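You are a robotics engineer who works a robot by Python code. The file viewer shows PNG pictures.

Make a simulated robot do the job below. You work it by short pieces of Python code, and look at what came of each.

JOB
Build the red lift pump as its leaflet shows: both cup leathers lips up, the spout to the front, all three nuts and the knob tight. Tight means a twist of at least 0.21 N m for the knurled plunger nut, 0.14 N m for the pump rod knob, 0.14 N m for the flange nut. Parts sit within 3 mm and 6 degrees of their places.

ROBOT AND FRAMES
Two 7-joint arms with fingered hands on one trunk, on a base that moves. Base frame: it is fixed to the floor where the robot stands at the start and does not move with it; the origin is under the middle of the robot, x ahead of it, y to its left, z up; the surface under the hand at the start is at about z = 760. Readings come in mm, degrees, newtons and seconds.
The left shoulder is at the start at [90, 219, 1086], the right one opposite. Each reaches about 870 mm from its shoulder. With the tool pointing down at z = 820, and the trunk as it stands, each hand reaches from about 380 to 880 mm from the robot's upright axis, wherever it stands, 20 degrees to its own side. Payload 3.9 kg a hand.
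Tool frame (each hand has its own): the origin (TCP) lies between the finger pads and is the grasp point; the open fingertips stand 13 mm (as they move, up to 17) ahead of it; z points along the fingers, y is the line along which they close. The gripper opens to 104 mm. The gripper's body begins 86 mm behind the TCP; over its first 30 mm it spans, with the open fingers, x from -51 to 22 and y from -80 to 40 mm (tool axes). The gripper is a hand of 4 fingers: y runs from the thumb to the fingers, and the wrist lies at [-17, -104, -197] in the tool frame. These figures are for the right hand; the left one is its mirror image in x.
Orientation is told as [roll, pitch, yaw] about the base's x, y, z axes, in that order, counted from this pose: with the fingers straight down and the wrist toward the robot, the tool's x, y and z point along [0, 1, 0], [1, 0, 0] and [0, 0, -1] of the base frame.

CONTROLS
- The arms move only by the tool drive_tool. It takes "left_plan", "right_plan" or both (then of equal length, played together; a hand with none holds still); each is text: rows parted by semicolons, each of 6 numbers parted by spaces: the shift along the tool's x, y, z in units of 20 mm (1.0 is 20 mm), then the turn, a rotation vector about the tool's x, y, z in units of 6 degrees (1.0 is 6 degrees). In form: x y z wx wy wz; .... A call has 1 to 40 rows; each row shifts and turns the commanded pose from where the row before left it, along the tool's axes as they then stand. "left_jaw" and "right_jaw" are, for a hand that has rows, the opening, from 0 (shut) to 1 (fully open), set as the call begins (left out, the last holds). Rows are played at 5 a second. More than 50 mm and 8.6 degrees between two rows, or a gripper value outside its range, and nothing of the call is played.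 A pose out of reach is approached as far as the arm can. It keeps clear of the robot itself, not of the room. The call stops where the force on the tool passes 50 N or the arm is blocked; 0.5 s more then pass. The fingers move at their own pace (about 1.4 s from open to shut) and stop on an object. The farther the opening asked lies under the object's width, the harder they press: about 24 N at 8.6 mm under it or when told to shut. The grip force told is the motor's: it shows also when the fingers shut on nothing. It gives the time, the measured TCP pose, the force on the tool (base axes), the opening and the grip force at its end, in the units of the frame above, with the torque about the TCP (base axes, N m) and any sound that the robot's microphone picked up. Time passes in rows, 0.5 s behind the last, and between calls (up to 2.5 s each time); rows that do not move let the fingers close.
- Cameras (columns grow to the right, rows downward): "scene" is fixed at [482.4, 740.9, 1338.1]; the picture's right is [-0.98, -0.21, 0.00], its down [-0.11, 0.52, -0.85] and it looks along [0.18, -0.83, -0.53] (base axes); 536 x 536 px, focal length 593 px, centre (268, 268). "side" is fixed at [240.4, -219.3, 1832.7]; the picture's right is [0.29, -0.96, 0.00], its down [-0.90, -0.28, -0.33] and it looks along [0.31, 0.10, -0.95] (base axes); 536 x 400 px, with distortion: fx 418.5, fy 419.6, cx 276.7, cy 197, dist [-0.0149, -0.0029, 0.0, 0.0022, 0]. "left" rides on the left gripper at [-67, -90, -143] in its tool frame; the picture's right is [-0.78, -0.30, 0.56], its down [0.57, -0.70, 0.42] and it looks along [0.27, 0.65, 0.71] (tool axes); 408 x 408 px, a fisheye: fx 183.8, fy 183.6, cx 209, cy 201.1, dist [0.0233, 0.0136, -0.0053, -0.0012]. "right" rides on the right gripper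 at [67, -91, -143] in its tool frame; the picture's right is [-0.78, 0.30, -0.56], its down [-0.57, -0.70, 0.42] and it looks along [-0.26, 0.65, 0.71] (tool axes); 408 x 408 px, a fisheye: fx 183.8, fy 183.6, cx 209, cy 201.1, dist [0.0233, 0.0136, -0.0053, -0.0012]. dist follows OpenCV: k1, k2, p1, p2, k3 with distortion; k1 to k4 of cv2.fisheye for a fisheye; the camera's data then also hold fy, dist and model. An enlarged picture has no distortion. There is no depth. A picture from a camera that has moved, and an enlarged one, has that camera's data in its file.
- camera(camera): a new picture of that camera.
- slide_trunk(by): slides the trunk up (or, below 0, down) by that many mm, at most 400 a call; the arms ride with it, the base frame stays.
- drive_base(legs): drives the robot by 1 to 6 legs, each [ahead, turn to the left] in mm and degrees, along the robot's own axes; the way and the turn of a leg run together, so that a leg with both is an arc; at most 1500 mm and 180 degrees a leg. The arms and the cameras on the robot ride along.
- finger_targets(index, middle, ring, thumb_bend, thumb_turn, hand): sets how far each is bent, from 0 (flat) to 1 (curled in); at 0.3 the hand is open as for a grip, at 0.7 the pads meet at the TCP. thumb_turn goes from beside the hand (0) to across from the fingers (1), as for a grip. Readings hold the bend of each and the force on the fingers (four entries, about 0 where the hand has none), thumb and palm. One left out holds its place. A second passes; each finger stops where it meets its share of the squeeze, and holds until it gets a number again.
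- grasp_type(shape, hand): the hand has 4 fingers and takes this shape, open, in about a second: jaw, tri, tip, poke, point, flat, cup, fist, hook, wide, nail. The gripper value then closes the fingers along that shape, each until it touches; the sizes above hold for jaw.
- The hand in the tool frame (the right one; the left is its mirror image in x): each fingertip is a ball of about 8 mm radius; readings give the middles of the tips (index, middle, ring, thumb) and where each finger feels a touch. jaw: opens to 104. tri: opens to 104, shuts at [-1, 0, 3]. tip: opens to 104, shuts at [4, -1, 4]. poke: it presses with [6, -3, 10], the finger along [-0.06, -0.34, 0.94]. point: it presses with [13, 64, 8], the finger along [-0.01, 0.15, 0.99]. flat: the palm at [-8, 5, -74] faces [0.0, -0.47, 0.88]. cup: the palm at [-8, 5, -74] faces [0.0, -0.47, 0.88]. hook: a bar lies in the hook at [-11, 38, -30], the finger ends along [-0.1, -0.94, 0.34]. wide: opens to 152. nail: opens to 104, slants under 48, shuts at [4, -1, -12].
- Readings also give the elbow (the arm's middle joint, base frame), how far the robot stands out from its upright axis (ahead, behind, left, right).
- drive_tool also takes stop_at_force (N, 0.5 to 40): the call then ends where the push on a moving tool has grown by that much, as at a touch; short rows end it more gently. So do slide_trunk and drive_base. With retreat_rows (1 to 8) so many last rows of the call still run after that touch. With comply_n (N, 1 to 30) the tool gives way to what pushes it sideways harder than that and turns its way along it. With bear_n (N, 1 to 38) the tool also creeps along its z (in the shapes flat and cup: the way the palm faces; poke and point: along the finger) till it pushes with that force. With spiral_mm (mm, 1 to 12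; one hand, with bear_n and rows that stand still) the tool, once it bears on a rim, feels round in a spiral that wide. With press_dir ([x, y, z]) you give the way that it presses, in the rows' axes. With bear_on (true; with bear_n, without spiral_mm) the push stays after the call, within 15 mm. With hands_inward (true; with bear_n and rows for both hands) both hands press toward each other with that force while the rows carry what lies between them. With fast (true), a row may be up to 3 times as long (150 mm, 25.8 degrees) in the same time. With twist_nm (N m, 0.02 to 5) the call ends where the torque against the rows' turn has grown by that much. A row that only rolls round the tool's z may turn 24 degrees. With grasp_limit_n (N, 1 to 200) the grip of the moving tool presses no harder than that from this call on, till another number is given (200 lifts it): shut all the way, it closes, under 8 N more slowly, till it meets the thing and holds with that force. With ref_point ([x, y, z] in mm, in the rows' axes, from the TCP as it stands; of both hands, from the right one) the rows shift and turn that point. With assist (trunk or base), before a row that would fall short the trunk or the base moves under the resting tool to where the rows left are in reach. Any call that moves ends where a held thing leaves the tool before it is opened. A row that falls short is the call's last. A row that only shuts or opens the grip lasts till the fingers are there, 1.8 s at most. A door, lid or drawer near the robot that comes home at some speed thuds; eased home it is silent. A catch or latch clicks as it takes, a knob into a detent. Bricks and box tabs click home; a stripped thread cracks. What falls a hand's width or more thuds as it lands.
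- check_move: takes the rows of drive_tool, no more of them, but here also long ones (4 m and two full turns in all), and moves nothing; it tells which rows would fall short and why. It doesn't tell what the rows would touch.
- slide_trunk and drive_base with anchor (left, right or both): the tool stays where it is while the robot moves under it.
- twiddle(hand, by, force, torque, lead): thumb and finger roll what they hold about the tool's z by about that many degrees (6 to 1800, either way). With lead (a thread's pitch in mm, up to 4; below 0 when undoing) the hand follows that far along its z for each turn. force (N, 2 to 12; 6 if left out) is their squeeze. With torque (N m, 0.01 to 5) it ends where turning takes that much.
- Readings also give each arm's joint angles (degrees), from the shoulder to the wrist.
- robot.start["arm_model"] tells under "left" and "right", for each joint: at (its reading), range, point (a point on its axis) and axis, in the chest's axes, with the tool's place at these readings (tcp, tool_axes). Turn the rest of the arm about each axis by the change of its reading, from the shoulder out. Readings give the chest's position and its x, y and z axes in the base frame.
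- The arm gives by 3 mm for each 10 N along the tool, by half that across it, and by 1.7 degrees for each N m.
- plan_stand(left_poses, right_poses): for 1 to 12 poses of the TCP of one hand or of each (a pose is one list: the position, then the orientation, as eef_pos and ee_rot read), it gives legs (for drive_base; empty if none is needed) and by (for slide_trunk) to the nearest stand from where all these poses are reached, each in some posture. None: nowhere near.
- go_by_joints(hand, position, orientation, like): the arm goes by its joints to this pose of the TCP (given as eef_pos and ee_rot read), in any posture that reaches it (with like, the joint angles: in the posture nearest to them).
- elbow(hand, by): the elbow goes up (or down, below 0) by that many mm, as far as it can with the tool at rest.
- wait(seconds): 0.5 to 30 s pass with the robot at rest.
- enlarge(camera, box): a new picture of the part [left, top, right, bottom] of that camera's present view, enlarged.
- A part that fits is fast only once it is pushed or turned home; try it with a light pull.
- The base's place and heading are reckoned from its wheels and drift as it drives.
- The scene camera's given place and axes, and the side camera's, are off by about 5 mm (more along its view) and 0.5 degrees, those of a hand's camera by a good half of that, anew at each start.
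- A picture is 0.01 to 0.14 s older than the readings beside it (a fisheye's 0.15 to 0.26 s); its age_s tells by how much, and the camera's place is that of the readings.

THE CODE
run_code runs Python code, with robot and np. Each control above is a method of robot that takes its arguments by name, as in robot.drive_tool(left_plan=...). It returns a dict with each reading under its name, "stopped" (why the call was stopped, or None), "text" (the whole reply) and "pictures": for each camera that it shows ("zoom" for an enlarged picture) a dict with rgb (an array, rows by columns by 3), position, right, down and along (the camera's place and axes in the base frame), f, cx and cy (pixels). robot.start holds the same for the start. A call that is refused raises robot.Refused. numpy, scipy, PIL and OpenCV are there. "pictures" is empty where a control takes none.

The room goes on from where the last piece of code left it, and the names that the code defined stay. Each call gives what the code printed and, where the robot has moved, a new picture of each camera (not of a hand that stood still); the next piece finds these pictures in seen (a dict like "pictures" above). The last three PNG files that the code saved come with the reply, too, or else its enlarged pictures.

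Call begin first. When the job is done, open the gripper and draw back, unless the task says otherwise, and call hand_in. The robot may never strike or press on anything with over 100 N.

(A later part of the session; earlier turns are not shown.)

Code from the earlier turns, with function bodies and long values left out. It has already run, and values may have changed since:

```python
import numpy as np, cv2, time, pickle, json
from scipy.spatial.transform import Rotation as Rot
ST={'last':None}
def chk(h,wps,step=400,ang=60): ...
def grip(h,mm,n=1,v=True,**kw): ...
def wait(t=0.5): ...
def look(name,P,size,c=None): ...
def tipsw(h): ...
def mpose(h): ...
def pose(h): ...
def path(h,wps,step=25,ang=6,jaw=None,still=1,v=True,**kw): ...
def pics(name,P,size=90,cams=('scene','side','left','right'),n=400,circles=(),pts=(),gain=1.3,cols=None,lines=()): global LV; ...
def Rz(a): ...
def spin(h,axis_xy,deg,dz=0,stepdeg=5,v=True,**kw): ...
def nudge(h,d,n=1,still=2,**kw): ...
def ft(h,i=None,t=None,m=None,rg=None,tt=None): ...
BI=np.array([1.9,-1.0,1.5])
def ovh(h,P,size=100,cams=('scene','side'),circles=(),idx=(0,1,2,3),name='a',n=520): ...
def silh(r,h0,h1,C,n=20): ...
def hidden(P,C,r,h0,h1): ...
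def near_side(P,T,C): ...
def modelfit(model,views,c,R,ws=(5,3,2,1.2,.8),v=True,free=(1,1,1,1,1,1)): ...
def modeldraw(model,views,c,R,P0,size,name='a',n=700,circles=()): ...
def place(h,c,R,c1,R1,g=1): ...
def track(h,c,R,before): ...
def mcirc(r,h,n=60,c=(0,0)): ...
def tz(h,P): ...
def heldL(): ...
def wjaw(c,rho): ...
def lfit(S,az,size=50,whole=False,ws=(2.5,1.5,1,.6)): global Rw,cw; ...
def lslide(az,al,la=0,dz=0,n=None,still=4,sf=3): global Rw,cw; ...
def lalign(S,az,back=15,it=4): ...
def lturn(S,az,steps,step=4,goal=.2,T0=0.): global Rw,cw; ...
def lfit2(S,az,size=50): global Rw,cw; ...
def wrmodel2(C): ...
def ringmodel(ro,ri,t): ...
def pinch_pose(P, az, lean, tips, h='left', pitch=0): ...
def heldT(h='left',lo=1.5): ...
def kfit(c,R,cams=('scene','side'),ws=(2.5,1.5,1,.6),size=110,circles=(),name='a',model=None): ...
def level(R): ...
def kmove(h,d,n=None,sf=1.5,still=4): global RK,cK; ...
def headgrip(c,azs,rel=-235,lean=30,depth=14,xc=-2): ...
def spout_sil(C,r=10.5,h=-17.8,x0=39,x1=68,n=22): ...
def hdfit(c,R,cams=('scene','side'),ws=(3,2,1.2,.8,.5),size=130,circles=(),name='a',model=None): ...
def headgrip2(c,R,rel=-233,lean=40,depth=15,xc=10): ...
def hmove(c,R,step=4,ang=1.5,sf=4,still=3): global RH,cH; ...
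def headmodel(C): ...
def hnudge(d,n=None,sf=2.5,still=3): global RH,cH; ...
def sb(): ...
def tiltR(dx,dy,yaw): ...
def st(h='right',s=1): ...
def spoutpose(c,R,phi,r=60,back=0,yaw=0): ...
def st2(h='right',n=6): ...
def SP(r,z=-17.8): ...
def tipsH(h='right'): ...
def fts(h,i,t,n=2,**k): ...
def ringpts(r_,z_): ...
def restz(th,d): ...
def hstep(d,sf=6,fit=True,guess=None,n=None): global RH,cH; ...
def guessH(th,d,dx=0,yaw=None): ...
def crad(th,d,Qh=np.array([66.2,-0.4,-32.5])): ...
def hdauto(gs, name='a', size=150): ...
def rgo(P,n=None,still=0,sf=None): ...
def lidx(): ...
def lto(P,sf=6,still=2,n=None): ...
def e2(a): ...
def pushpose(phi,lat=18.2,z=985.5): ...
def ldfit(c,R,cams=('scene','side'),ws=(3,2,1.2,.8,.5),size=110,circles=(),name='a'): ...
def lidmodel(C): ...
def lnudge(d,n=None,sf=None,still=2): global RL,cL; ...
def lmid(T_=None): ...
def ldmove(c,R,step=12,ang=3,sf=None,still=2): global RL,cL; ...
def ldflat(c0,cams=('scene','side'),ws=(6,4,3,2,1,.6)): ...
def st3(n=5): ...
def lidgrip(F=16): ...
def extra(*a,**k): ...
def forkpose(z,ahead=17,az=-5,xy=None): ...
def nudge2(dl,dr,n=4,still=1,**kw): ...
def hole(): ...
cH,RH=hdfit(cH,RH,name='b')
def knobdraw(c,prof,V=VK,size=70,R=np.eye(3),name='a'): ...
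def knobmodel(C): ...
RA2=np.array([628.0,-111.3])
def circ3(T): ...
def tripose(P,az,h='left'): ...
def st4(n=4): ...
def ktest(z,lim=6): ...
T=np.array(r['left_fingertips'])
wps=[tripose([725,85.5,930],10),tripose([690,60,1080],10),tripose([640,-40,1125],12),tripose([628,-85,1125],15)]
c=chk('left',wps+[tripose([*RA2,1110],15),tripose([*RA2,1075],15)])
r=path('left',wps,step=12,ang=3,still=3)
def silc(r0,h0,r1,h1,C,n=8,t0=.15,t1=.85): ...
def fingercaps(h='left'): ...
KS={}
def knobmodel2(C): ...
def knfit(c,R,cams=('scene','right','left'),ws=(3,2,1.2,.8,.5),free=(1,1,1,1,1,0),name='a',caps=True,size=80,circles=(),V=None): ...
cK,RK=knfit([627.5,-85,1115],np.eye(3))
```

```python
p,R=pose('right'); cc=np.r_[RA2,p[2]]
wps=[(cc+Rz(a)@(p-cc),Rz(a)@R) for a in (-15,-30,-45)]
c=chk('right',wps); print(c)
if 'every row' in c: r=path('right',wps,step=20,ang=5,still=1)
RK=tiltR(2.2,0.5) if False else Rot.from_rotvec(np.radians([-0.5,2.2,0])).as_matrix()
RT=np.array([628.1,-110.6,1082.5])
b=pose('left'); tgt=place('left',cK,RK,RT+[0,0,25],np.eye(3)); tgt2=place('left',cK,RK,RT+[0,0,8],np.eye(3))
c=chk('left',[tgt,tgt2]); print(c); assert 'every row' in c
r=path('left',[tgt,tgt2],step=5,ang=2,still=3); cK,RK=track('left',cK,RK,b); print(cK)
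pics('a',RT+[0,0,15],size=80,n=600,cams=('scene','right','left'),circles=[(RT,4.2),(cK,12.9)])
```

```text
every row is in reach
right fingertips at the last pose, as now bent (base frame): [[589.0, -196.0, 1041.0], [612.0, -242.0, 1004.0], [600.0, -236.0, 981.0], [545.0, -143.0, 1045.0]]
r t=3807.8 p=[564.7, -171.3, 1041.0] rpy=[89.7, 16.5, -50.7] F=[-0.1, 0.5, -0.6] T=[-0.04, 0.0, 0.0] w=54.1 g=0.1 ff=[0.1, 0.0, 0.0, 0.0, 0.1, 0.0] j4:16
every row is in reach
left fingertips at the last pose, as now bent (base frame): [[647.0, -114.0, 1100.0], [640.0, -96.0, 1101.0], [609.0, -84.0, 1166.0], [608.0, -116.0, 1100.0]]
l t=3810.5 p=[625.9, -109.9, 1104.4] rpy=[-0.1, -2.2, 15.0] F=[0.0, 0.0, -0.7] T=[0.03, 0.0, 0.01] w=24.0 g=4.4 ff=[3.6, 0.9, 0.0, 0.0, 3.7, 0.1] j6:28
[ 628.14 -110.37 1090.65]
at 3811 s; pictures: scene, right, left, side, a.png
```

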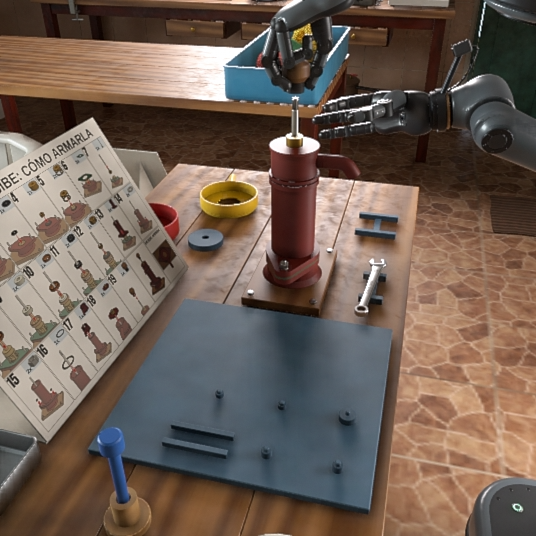

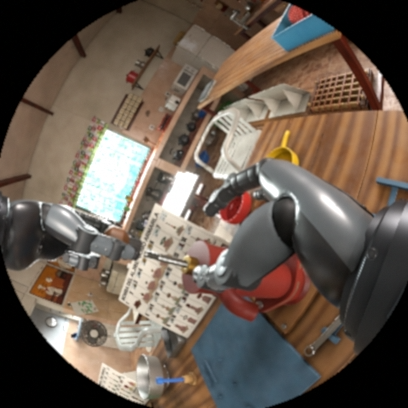

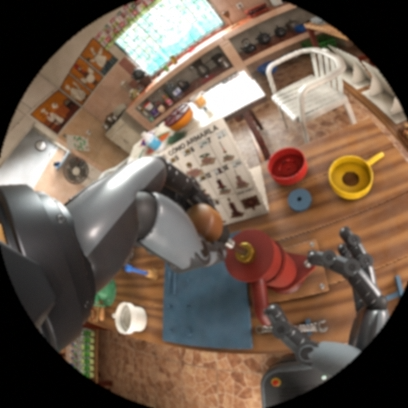

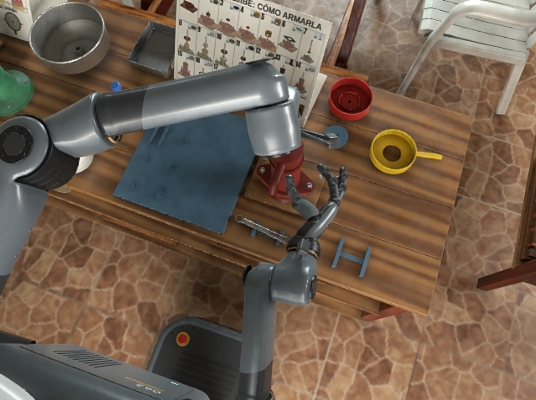

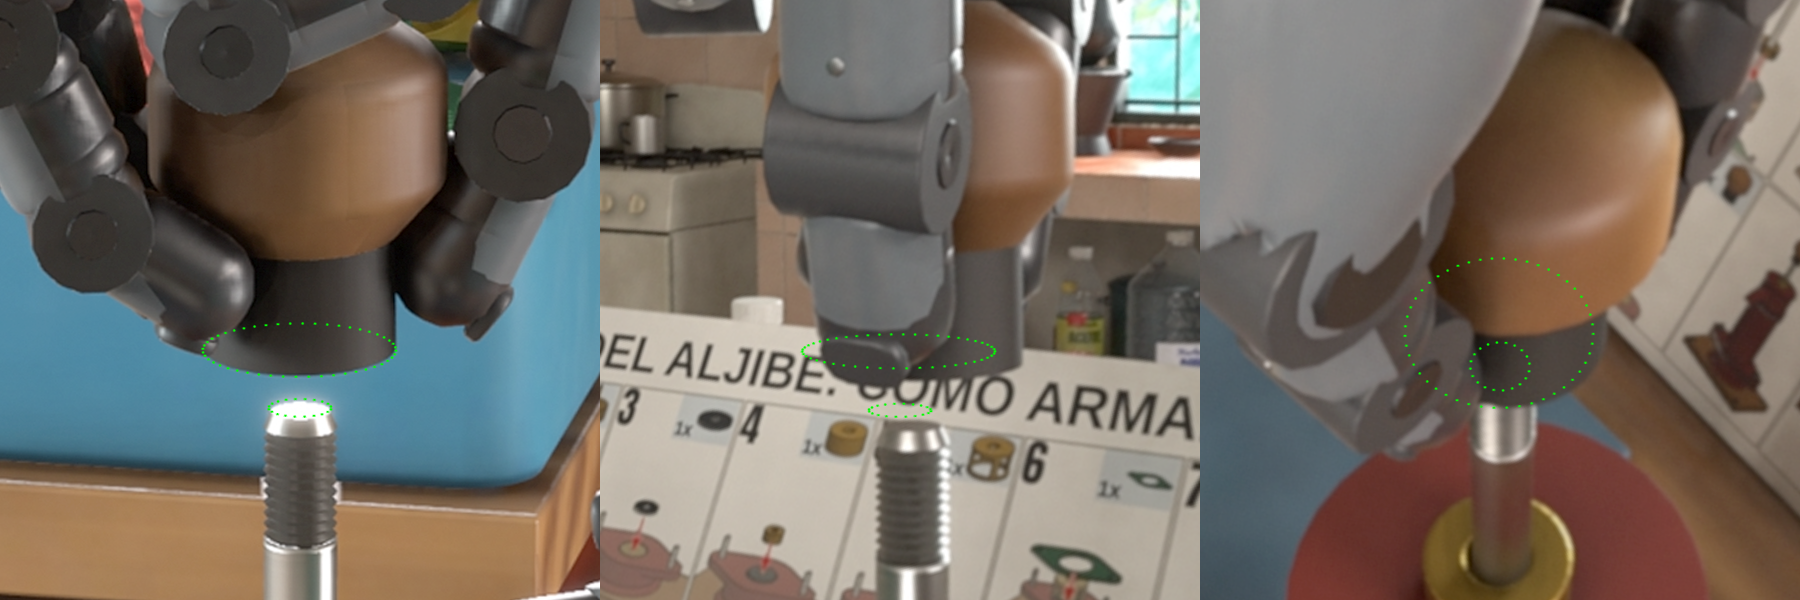

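```python
p,R=pose('left'); r=path('left',[(p+[-0.35,1.55,-6],R)],step=2,still=3)
cK=RT+[0,0,2.2]
pics('a',RT+[0,0,5],size=60,n=600,cams=('scene','right','left'),circles=[(RT,4.2),(cK,12.9)])
```

```text
l t=3812.0 p=[625.6, -110.0, 1097.8] rpy=[-0.1, -2.2, 15.0] F=[0.4, -0.1, -0.9] T=[-0.01, -0.02, 0.01] w=24.0 g=4.2 ff=[3.5, 0.8, 0.0, 0.0, 3.7, 0.1] j6:28
at 3812 s; pictures: scene, left, side, a.png
```

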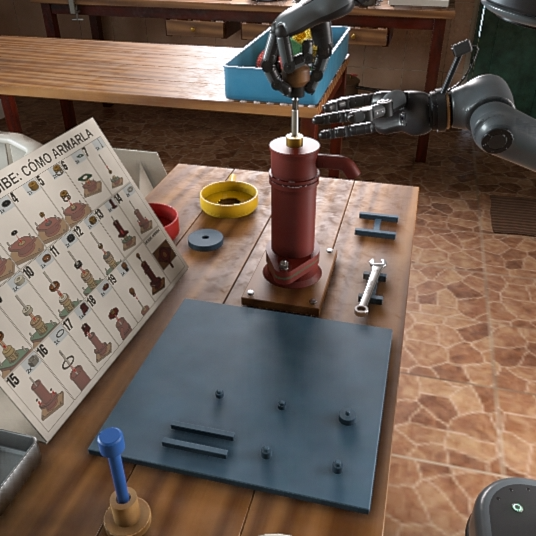

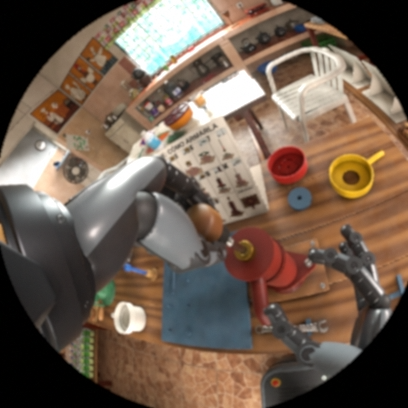

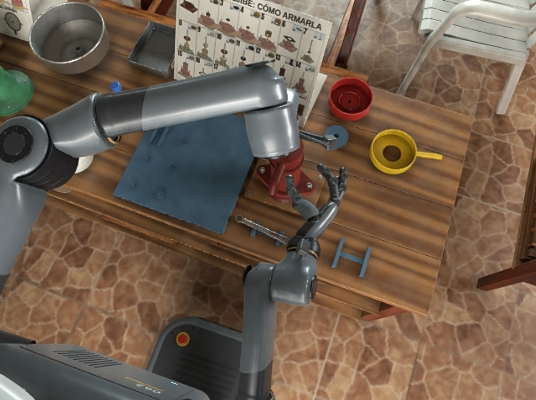

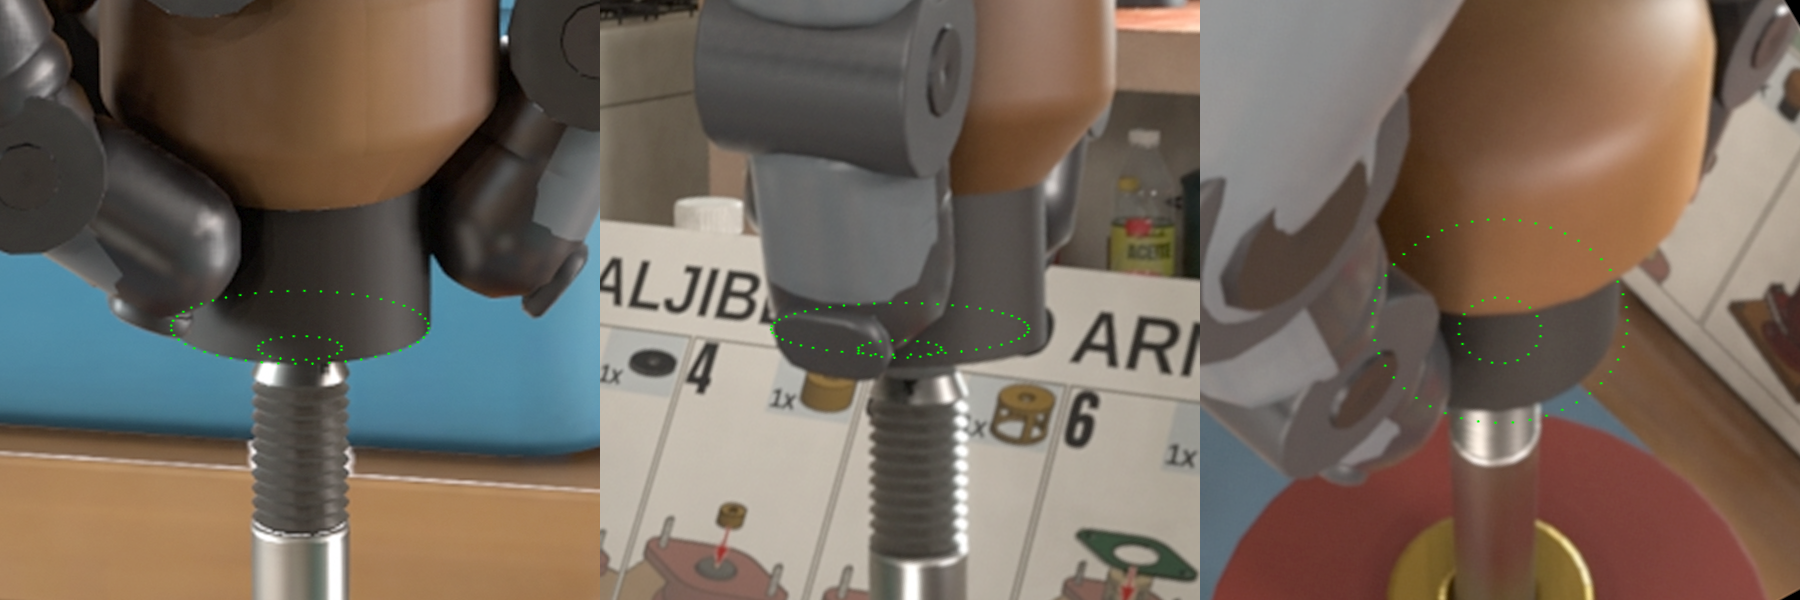

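```python
def ldown(dz,dxy=(0,0),sf=2.5,step=1.0):
    p,R=pose('left'); r=path('left',[(p+[dxy[0],dxy[1],-dz],R)],step=step,still=2,stop_at_force=sf,v=False)
    print(r['stopped'],r['left_eef_pos'],r.get('left_mean force'),r['left_contact_force'],[r['left_finger forces'][k] for k in (0,1,4)],r['left_gripper_width'],extra(r)); return r
r=ldown(3,(0,-0.45))
if not r['stopped']: r=ldown(3)
pics('a',RT+[0,0,5],size=70,n=600,cams=('scene','right','left'),circles=[(RT,4.2)])
```

```text
None [624.2, -110.2, 1096.0] [0.52, -0.08, -0.55] [-0.3, -0.6, -0.3] [3.5, 0.8, 3.7] 24.0 []
None [624.9, -110.1, 1092.1] [0.28, 0.16, -0.93] [1.0, -0.4, -0.4] [3.5, 0.9, 3.7] 24.0 []
at 3815 s; pictures: scene, left, side, a.png
```

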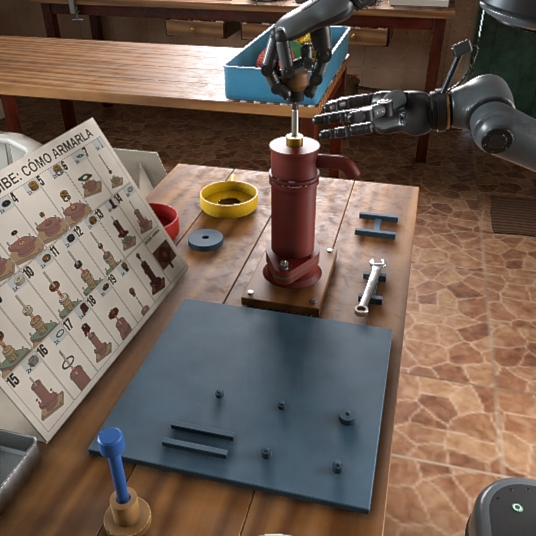

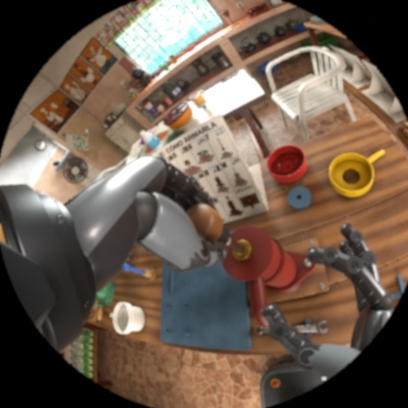

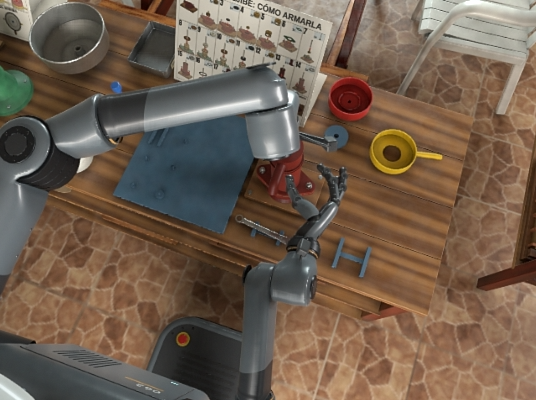

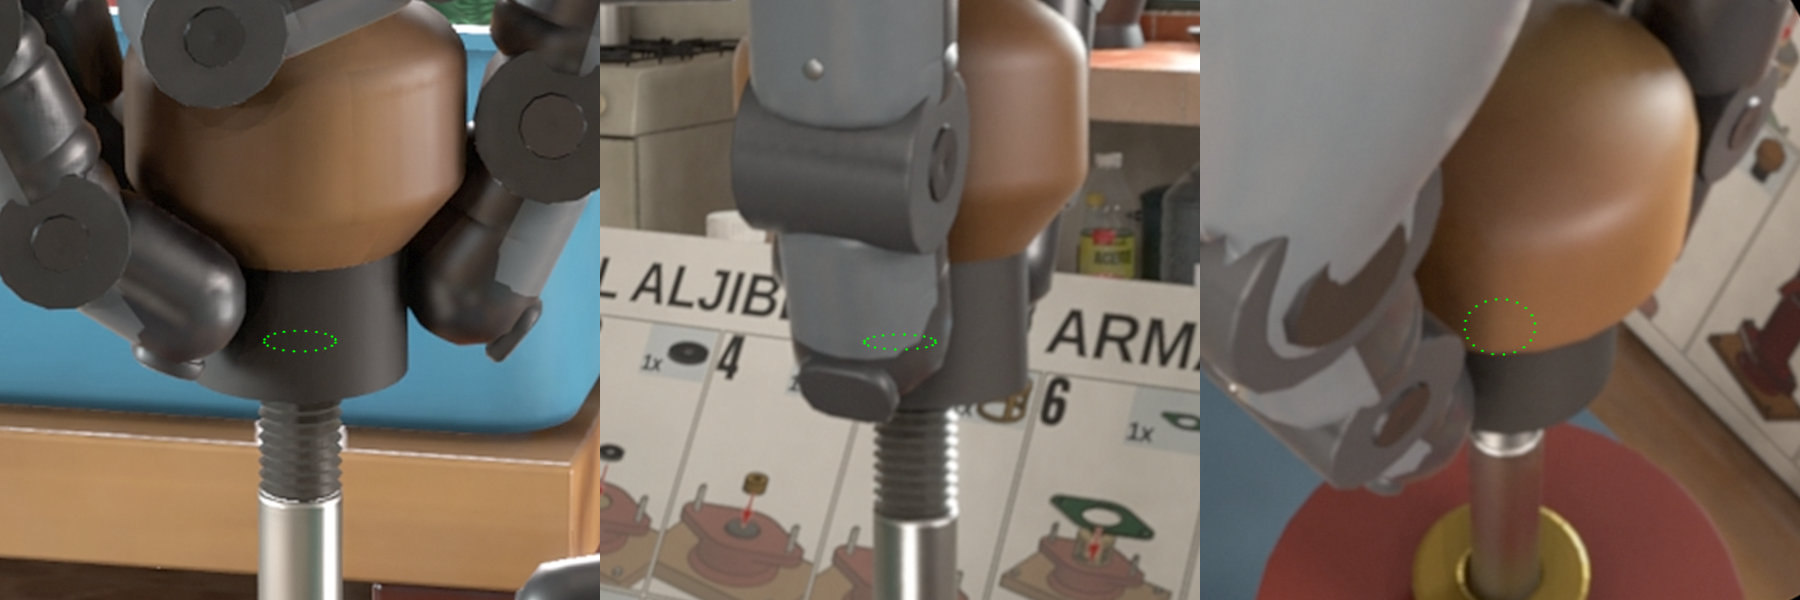

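```python
for k in range(5):
    r=ldown(3,(-0.1,0) if k==0 else (0,0),sf=2)
    if r['stopped'] or r['left_mean force'][2]>0.6: break
pics('a',RT+[0,0,0],size=70,n=600,cams=('scene','right','left'),circles=[(RT,4.2)])
```

```text
None [625.3, -110.3, 1089.6] [0.05, -0.02, -0.87] [-0.3, 0.5, -1.5] [3.5, 0.9, 3.7] 24.0 []
None [625.1, -110.4, 1087.3] [-0.42, 0.39, -1.28] [-0.3, 0.4, -2.0] [3.4, 1.0, 4.0] 24.0 []
  >> stopped in row 3 (left hand): the force on the tool changed by as much as was asked; the commanded pose now lies on the row's line, as far along as the tool got
stopped in row 3 (left hand): the force on the tool changed by as much as was asked; the commanded pose now lies on the row's line, as far along as the tool got [625.2, -110.5, 1087.0] None [-0.9, 0.5, 0.3] [3.2, 0.9, 3.7] 24.0 ["stopped in row 3 (left hand): the force on the tool changed by as much as was asked; the commanded pose now lies on the row's line, as far along as the tool got"]
at 3818 s; pictures: scene, left, side, a.png
```

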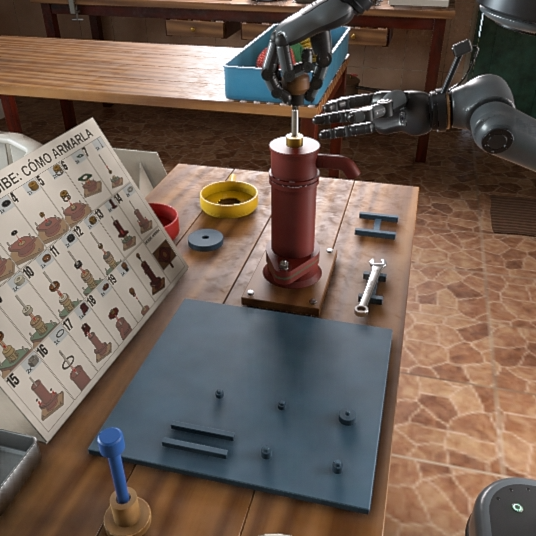

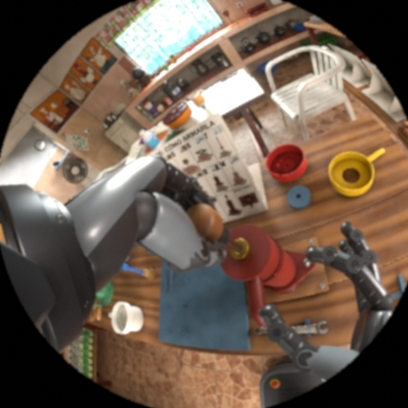

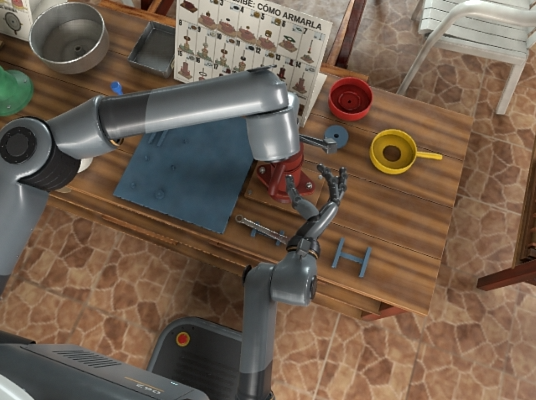

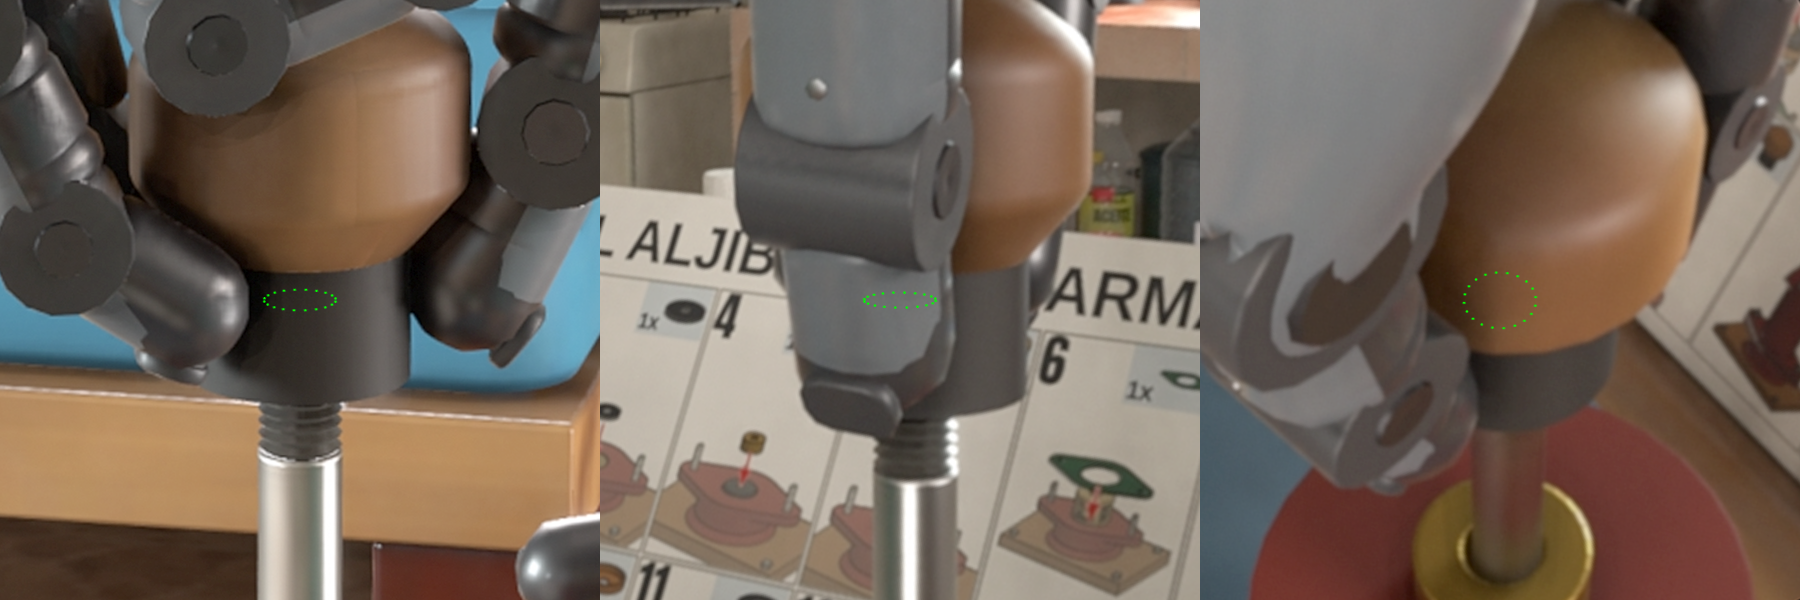

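```python
st2('left',2)
r=ldown(1.0,sf=4,step=.5); st2('left',3)
r=ldown(1.0,sf=4,step=.5); st2('left',3)
def knz(name='a',size=70):
    V=look('scene',RT,90); KS.clear()
    def m(C):
        L=[near_side(*mcirc(12.9,0,70),C),near_side(*mcirc(12.9,16.2,60),C)]
        P,T=np.vstack([l[0] for l in L]),np.vstack([l[1] for l in L]); k=np.abs(P[:,0]+2)<8.5; P,T=P[k],T[k]
        return P,T
    c,R=modelfit(m,[V],KZ['c'],np.eye(3),(2.5,1.5,.8,.5),free=(0,0,1,0,0,0),v=False); KZ['c']=c
    if name: modeldraw(m,[V],c,R,RT,size,name=name,n=700)
    return round(c[2],2)
KZ={'c':np.array([628.1,-110.6,1073.3])}
print(knz())
```

```text
F [-0.18, 0.35, 0.58] [-0.3, 1.2, 1.2] T [0.01, 0.01, -0.01] w 24.0 ff [3.4, 1.0, 0.0, 0.0, 3.8, 0.0] p [625.2, -110.5, 1087.0]
F [-0.43, 0.38, 0.85] [0.0, 0.9, 0.1] T [0.01, -0.01, 0.0] w 24.0 ff [3.3, 0.9, 0.1, 0.0, 3.9, 0.0] p [625.2, -110.5, 1087.0]
None [626.1, -110.3, 1086.7] [0.55, 0.05, 1.14] [0.1, 0.2, 1.1] [3.3, 0.8, 3.5] 24.0 []
F [0.03, 0.27, 2.46] [0.0, -0.3, 1.9] T [0.04, -0.02, -0.01] w 24.0 ff [3.2, 0.8, 0.0, 0.0, 3.6, 0.0] p [626.0, -110.2, 1086.7]
F [-0.36, 0.48, 2.08] [-0.3, 0.6, 1.7] T [-0.02, -0.07, 0.0] w 24.0 ff [3.3, 0.9, 0.0, 0.0, 3.5, 0.0] p [626.0, -110.2, 1086.7]
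F [0.13, 0.28, 1.9] [-0.1, -0.2, 2.3] T [0.0, -0.04, -0.03] w 24.0 ff [3.3, 0.8, 0.0, 0.0, 3.6, 0.0] p [626.0, -110.2, 1086.7]
None [626.0, -110.2, 1086.4] [0.6, 0.11, 2.68] [0.4, 0.8, 2.3] [3.4, 0.8, 3.5] 23.9 []
F [0.36, 0.15, 2.64] [0.6, -0.4, 1.9] T [0.02, -0.02, -0.04] w 23.9 ff [3.4, 0.8, 0.1, 0.1, 3.4, 0.0] p [626.0, -110.2, 1086.3]
F [0.35, 0.19, 2.77] [0.0, 0.2, 2.9] T [0.0, 0.0, 0.0] w 23.7 ff [3.5, 0.8, 0.0, 0.0, 3.3, 0.0] p [626.0, -110.2, 1086.3]
F [0.43, 0.17, 2.17] [-0.5, 0.2, 3.2] T [0.03, -0.05, 0.01] w 23.7 ff [3.5, 0.9, 0.1, 0.0, 3.5, 0.1] p [626.0, -110.2, 1086.3]
1073.49
at 3824 s; pictures: scene, side, a.png
```

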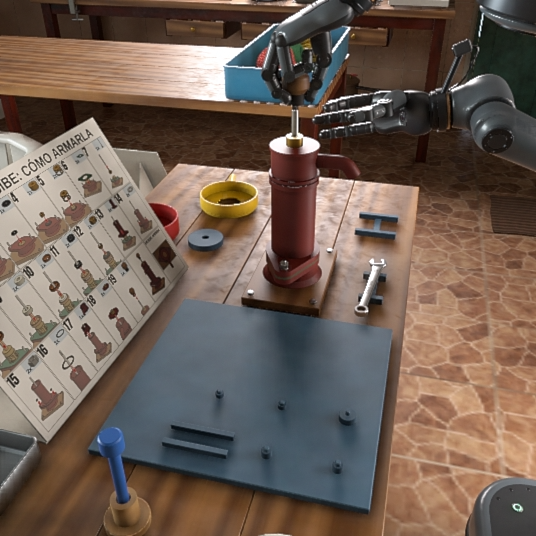

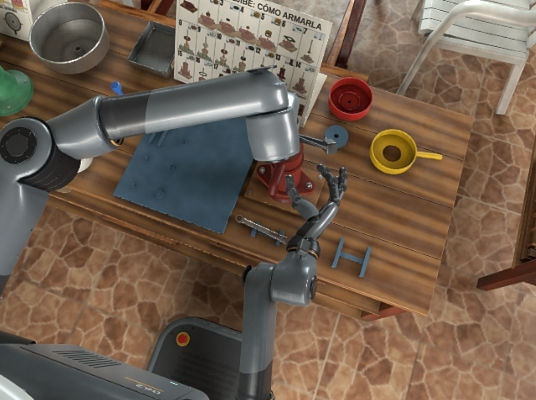

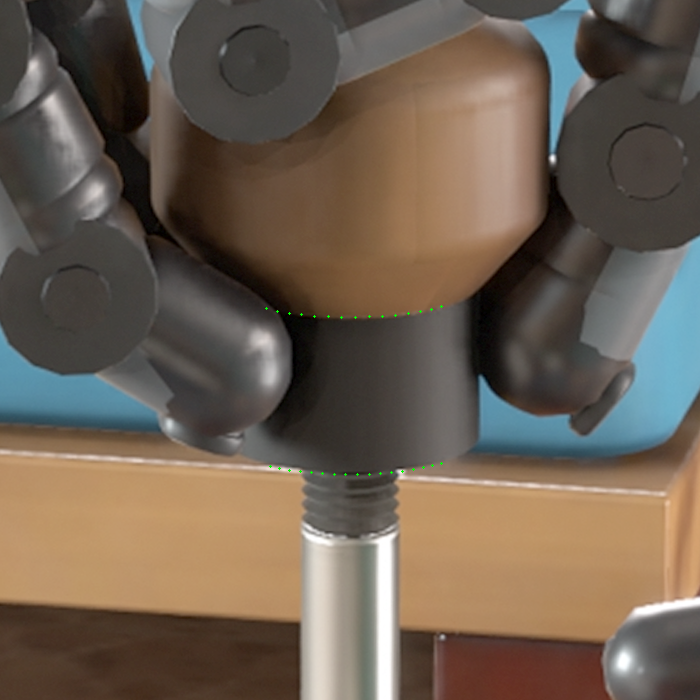

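```python
AXK=np.array([628.1,-110.6])
def kaz():
    R=pose('left')[1]; return round(float(np.degrees(np.arctan2(R[1,1],R[0,1]))),1)
def kst(n=2):
    for i in range(n):
        r=wait(.5); print('  az',kaz(),'F',r['left_mean force'],'tz',tz('left',np.r_[AXK,1090]),'ff',[r['left_finger forces'][k] for k in (0,1,2,4)],'w',r['left_gripper_width'],'z',r['left_eef_pos'][2])
p,R=pose('left'); cc=np.r_[AXK,p[2]]
c=chk('left',[(cc+Rz(a)@(p-cc),Rz(a)@R) for a in (-15,-30,-40)]); print(c); assert 'every row' in c
for k in range(2):
    r=spin('left',AXK,-20,dz=-0.1,stepdeg=4,v=False); print(r['stopped'],extra(r)); kst(2)
print(knz())
```

```text
every row is in reach
left fingertips at the last pose, as now bent (base frame): [[641.0, -124.0, 1081.0], [646.0, -106.0, 1081.0], [631.0, -77.0, 1146.0], [609.0, -101.0, 1080.0]]
None []
  az -4.9 F [0.11, 0.45, 0.65] tz 0.01 ff [3.2, 0.9, 0.0, 3.6] w 23.7 z 1085.0
  az -4.9 F [0.16, 0.32, 0.66] tz 0.05 ff [3.2, 0.8, 0.1, 3.5] w 23.7 z 1085.0
None []
  az -24.9 F [0.24, -0.63, 2.31] tz 0.029 ff [3.6, 0.8, 0.1, 3.2] w 23.5 z 1084.6
  az -24.9 F [0.4, -0.83, 2.39] tz 0.009 ff [3.6, 0.8, 0.1, 3.2] w 23.5 z 1084.6
1073.36
at 3830 s; pictures: scene, left, side, a.png
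```

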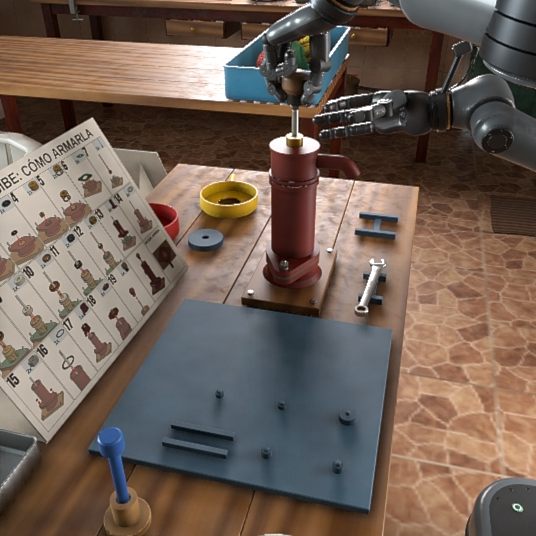

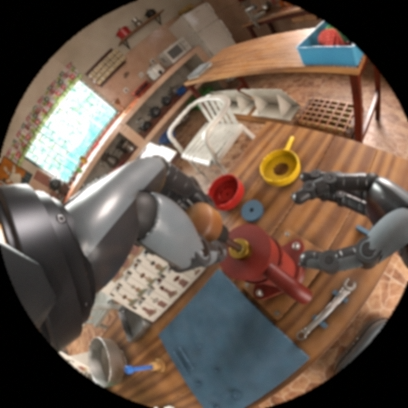

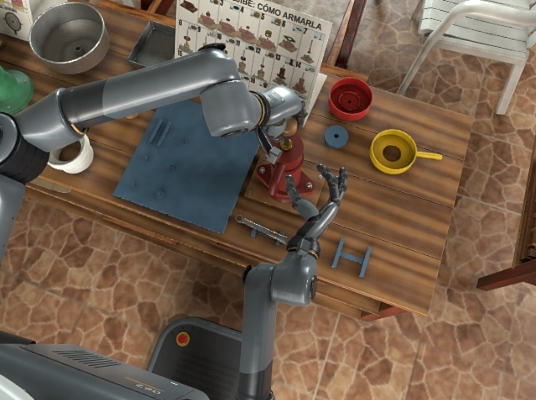

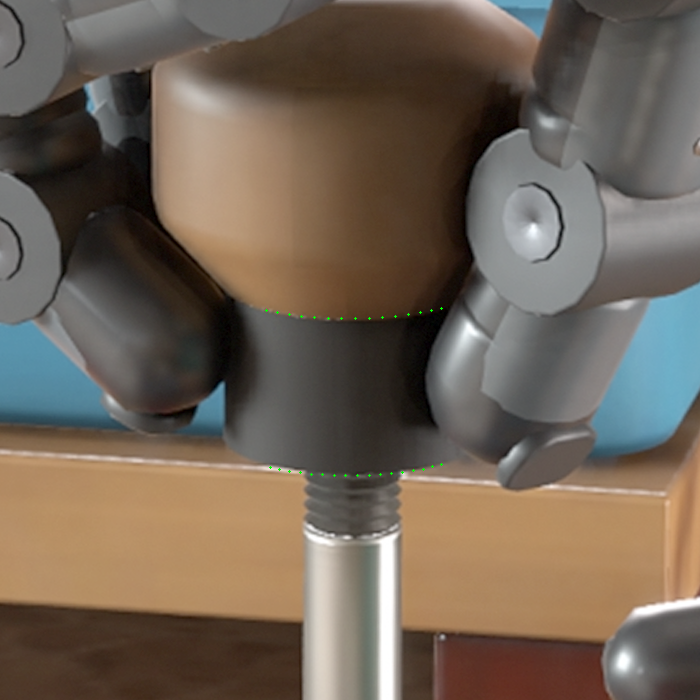

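```python
def kpose(az,zt): return tripose([*AXK,zt],az)
def kopen(mm=50): return grip('left',mm,n=4,v=False,grasp_limit_n=7)
def kclose(mm=28,lim=7,n=7):
    r=grip('left',mm,n=n,v=False,grasp_limit_n=lim); return r
r=grip('left',50,n=7,grasp_limit_n=7)
zt=KZ['c'][2]+26
wps=[kpose(-25,zt),kpose(5,zt),kpose(35,zt)]
c=chk('left',wps); print(c); assert 'every row' in c
r=path('left',wps,step=6,ang=6,still=1,stop_at_force=4); print(knz(None))
r=kclose(); kst(2)
r=spin('left',AXK,-30,dz=-0.1,stepdeg=5,v=False); print(r['stopped'],extra(r)); kst(1)
r=spin('left',AXK,-30,dz=-0.1,stepdeg=5,v=False); print(r['stopped'],extra(r)); kst(2)
print(knz())
```

```text
l t=3832.5 p=[625.1, -107.3, 1083.1] rpy=[-0.3, -2.4, -25.0] F=[-0.8, -1.3, -0.2] T=[-0.01, 0.01, -0.02] w=49.8 g=0.0 ff=[0.0, 0.0, 0.1, 0.1, 0.1, 0.1] j7:30
   tips=[[-9.7, 32.5, 4.1], [11.2, 32.9, 3.8], [30.1, -7.3, -53.4], [-0.1, -33.7, 2.6]] bend=[0.51, 0.51, 0.95, 0.52, 1.0]
every row is in reach
left fingertips at the last pose, as now bent (base frame): [[659.0, -99.0, 1096.0], [647.0, -82.0, 1096.0], [604.0, -89.0, 1154.0], [599.0, -129.0, 1097.0]]
l t=3836.4 p=[627.0, -109.0, 1099.7] rpy=[0.2, -0.1, 34.9] F=[0.6, 0.3, 0.4] T=[-0.03, -0.01, -0.02] w=49.8 g=0.0 ff=[0.0, 0.0, 0.1, 0.1, 0.0, 0.0] j6:19
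1073.4
  az 35.0 F [-0.93, -0.12, -0.08] tz 0.03 ff [3.8, 1.7, 0.1, 5.7] w 32.4 z 1099.7
  az 35.0 F [-0.76, 0.4, -0.08] tz 0.031 ff [3.8, 1.6, 0.0, 5.8] w 32.4 z 1099.7
None []
  az 4.9 F [-0.59, 0.87, -0.09] tz 0.002 ff [3.7, 1.7, 0.0, 5.6] w 32.0 z 1099.0
None []
  az -25.1 F [-0.76, -0.16, -0.29] tz 0.04 ff [4.1, 1.7, 0.1, 5.4] w 31.9 z 1098.8
  az -25.1 F [-0.06, -0.14, 0.04] tz 0.04 ff [3.9, 1.8, 0.0, 5.3] w 31.9 z 1098.8
1073.03
at 3845 s; pictures: scene, left, side, a.png
```

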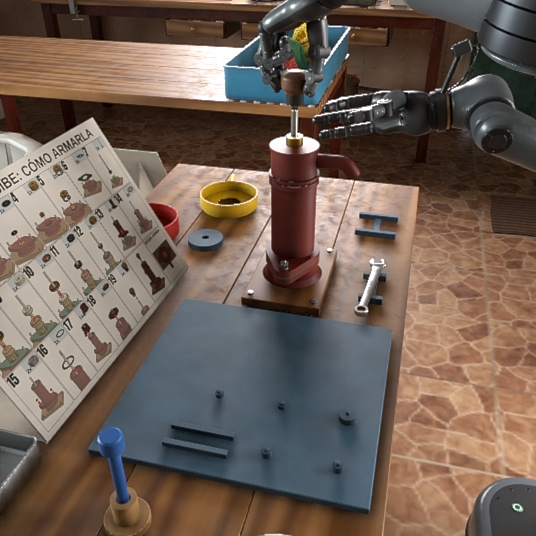

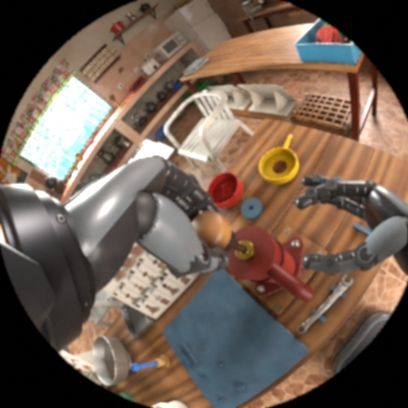

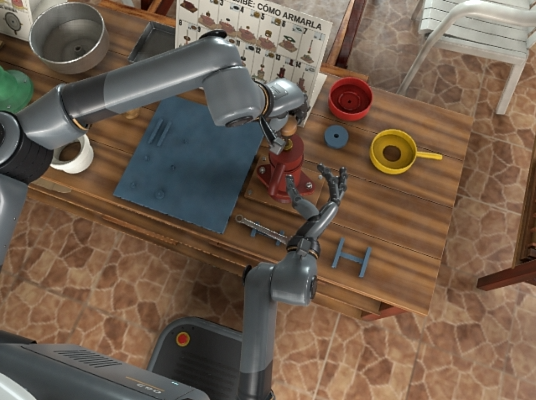

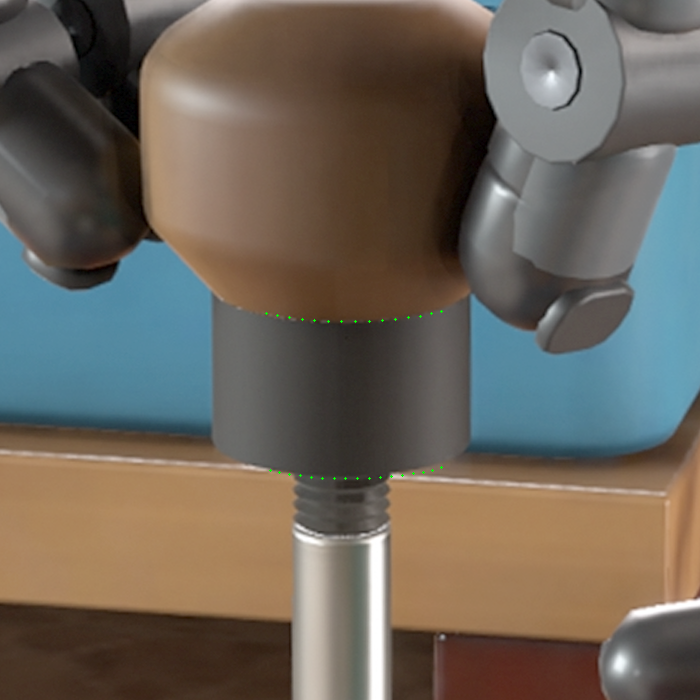

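```python
KL=[]
def kstroke(lim=7,a0=35,a1=-25,dzg=26.5,push=0.3):
    r=grip('left',48,n=4,v=False,grasp_limit_n=lim)
    z=knz(None); zt=z+dzg
    az=kaz(); r=path('left',[kpose((az+a0)/2,zt),kpose(a0,zt)],step=8,ang=8,still=1,v=False)
    if r['stopped']: print('stop back',r['stopped']); return None
    r=kclose(28,lim,6); f0=[r['left_finger forces'][k] for k in (0,1,4)]
    r=spin('left',AXK,a1-a0,dz=-0.25-push,stepdeg=6,v=False,twist_nm=0.15)
    s=r['stopped']; r2=wait(.5); t=tz('left',np.r_[AXK,1090])
    print('z0',z,'ff0',f0,'| az',kaz(),'F',r2['left_mean force'],'tz',t,'ff',[r2['left_finger forces'][k] for k in (0,1,4)],'w',r2['left_gripper_width'],s,extra(r) if not s else '')
    KL.append((z,t)); return (s is None) and t<0.1 and np.linalg.norm(r2['left_mean force'])<8
for k in range(6):
    if not kstroke(): break
print(knz())
```

```text
z0 1073.06 ff0 [2.6, 2.0, 4.4] | az -25.1 F [0.19, 0.42, 0.14] tz 0.031 ff [2.5, 2.2, 4.6] w 32.6 None []
z0 1072.82 ff0 [3.9, 1.6, 4.9] | az -25.0 F [-0.24, -0.91, 0.78] tz 0.027 ff [4.5, 2.2, 6.5] w 31.5 None []
z0 1072.53 ff0 [3.7, 2.7, 5.8] | az -25.0 F [0.05, -0.38, 0.47] tz -0.001 ff [3.7, 2.8, 5.9] w 33.0 None []
z0 1072.57 ff0 [3.3, 2.7, 6.1] | az -24.8 F [0.4, -0.14, 1.07] tz 0.059 ff [3.3, 3.6, 5.9] w 32.9 None []
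z0 1072.39 ff0 [3.6, 1.1, 4.4] | az -25.3 F [-0.85, 0.11, 1.72] tz -0.029 ff [4.2, 2.1, 6.7] w 33.2 None []
z0 1072.02 ff0 [2.8, 3.5, 6.0] | az -25.0 F [0.1, -1.18, 0.64] tz 0.038 ff [3.2, 4.0, 6.3] w 33.4 None []
1071.43
at 3898 s; pictures: scene, side, a.png
```

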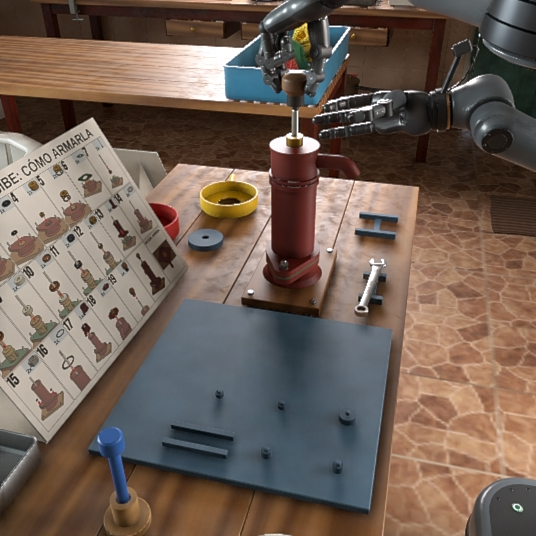

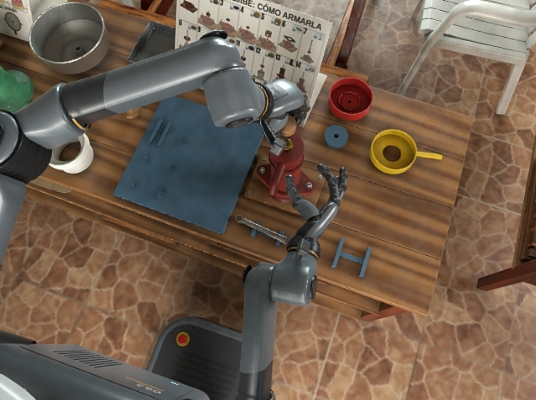

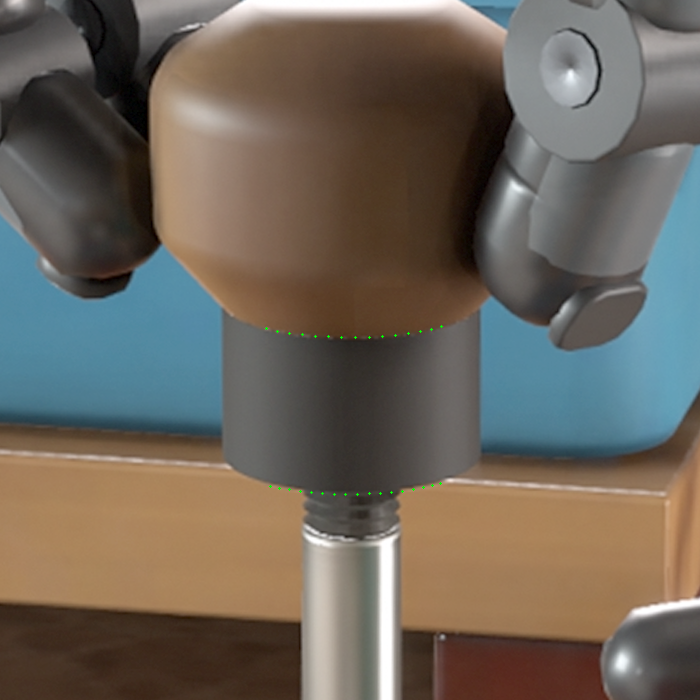

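```python
for k in range(7):
    if not kstroke(): break
print(knz())
```

```text
z0 1071.91 ff0 [4.3, 1.3, 6.2] | az -24.9 F [0.66, 0.22, 2.78] tz -0.0 ff [5.0, 1.7, 6.1] w 32.0 None []
z0 1071.52 ff0 [5.0, 2.4, 7.0] | az -25.1 F [0.22, -0.38, 0.02] tz 0.049 ff [5.1, 2.7, 7.1] w 33.3 None []
z0 1071.57 ff0 [2.8, 1.0, 4.1] | az -24.8 F [-0.21, -0.41, 0.63] tz -0.001 ff [2.9, 1.5, 4.1] w 34.2 None []
z0 1071.3 ff0 [2.7, 1.0, 4.4] | az -24.8 F [0.36, -0.49, 2.17] tz -0.001 ff [4.1, 2.6, 5.8] w 31.5 None []
z0 1071.16 ff0 [3.1, 1.9, 4.8] | az -25.1 F [0.74, 0.24, 0.51] tz 0.051 ff [3.1, 2.3, 5.0] w 32.7 None []
z0 1071.02 ff0 [3.6, 2.0, 5.1] | az -25.1 F [0.3, -0.62, 2.51] tz 0.019 ff [5.3, 3.2, 7.2] w 32.4 None []
z0 1070.8 ff0 [3.7, 0.7, 3.8] | az -24.9 F [1.09, -0.25, 2.5] tz 0.05 ff [5.0, 2.1, 6.0] w 32.9 None []
1070.35
at 3962 s; pictures: scene, side, a.png
```

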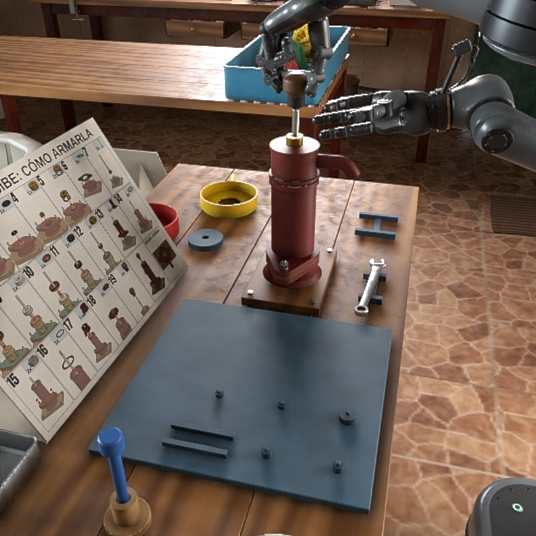

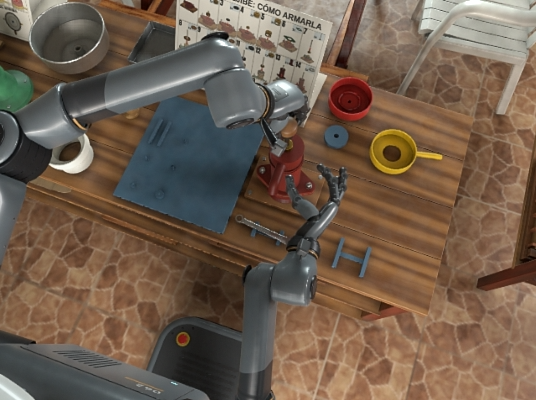

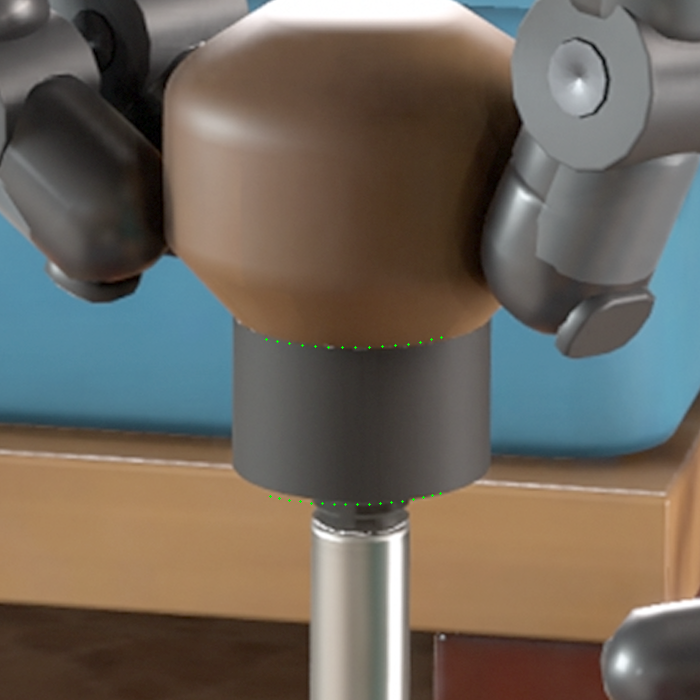

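```python
r=grip('left',50,n=5,v=False)
print(knz('a'))
cL,RL=ldfit(np.array([628,-110.3,1010.3]),np.eye(3),name='b',ws=(3,2,1.2,.8,.5),cams=('scene','side'))
cH,RH=hdfit(cH,RH,name='c')
```

```text
1070.5
fit c [ 628.42 -111.51 1010.4 ] tilt(dx,dy deg) [ 0.09 -0.11] yaw -0.0 n 373 med 0.1
fit c [ 628.28 -110.94 1005.15] tilt(dx,dy deg) [0.18 0.22] yaw 178.63 n 402 med 0.1
at 3964 s; pictures: scene, left, side, a.png, b.png, c.png
```

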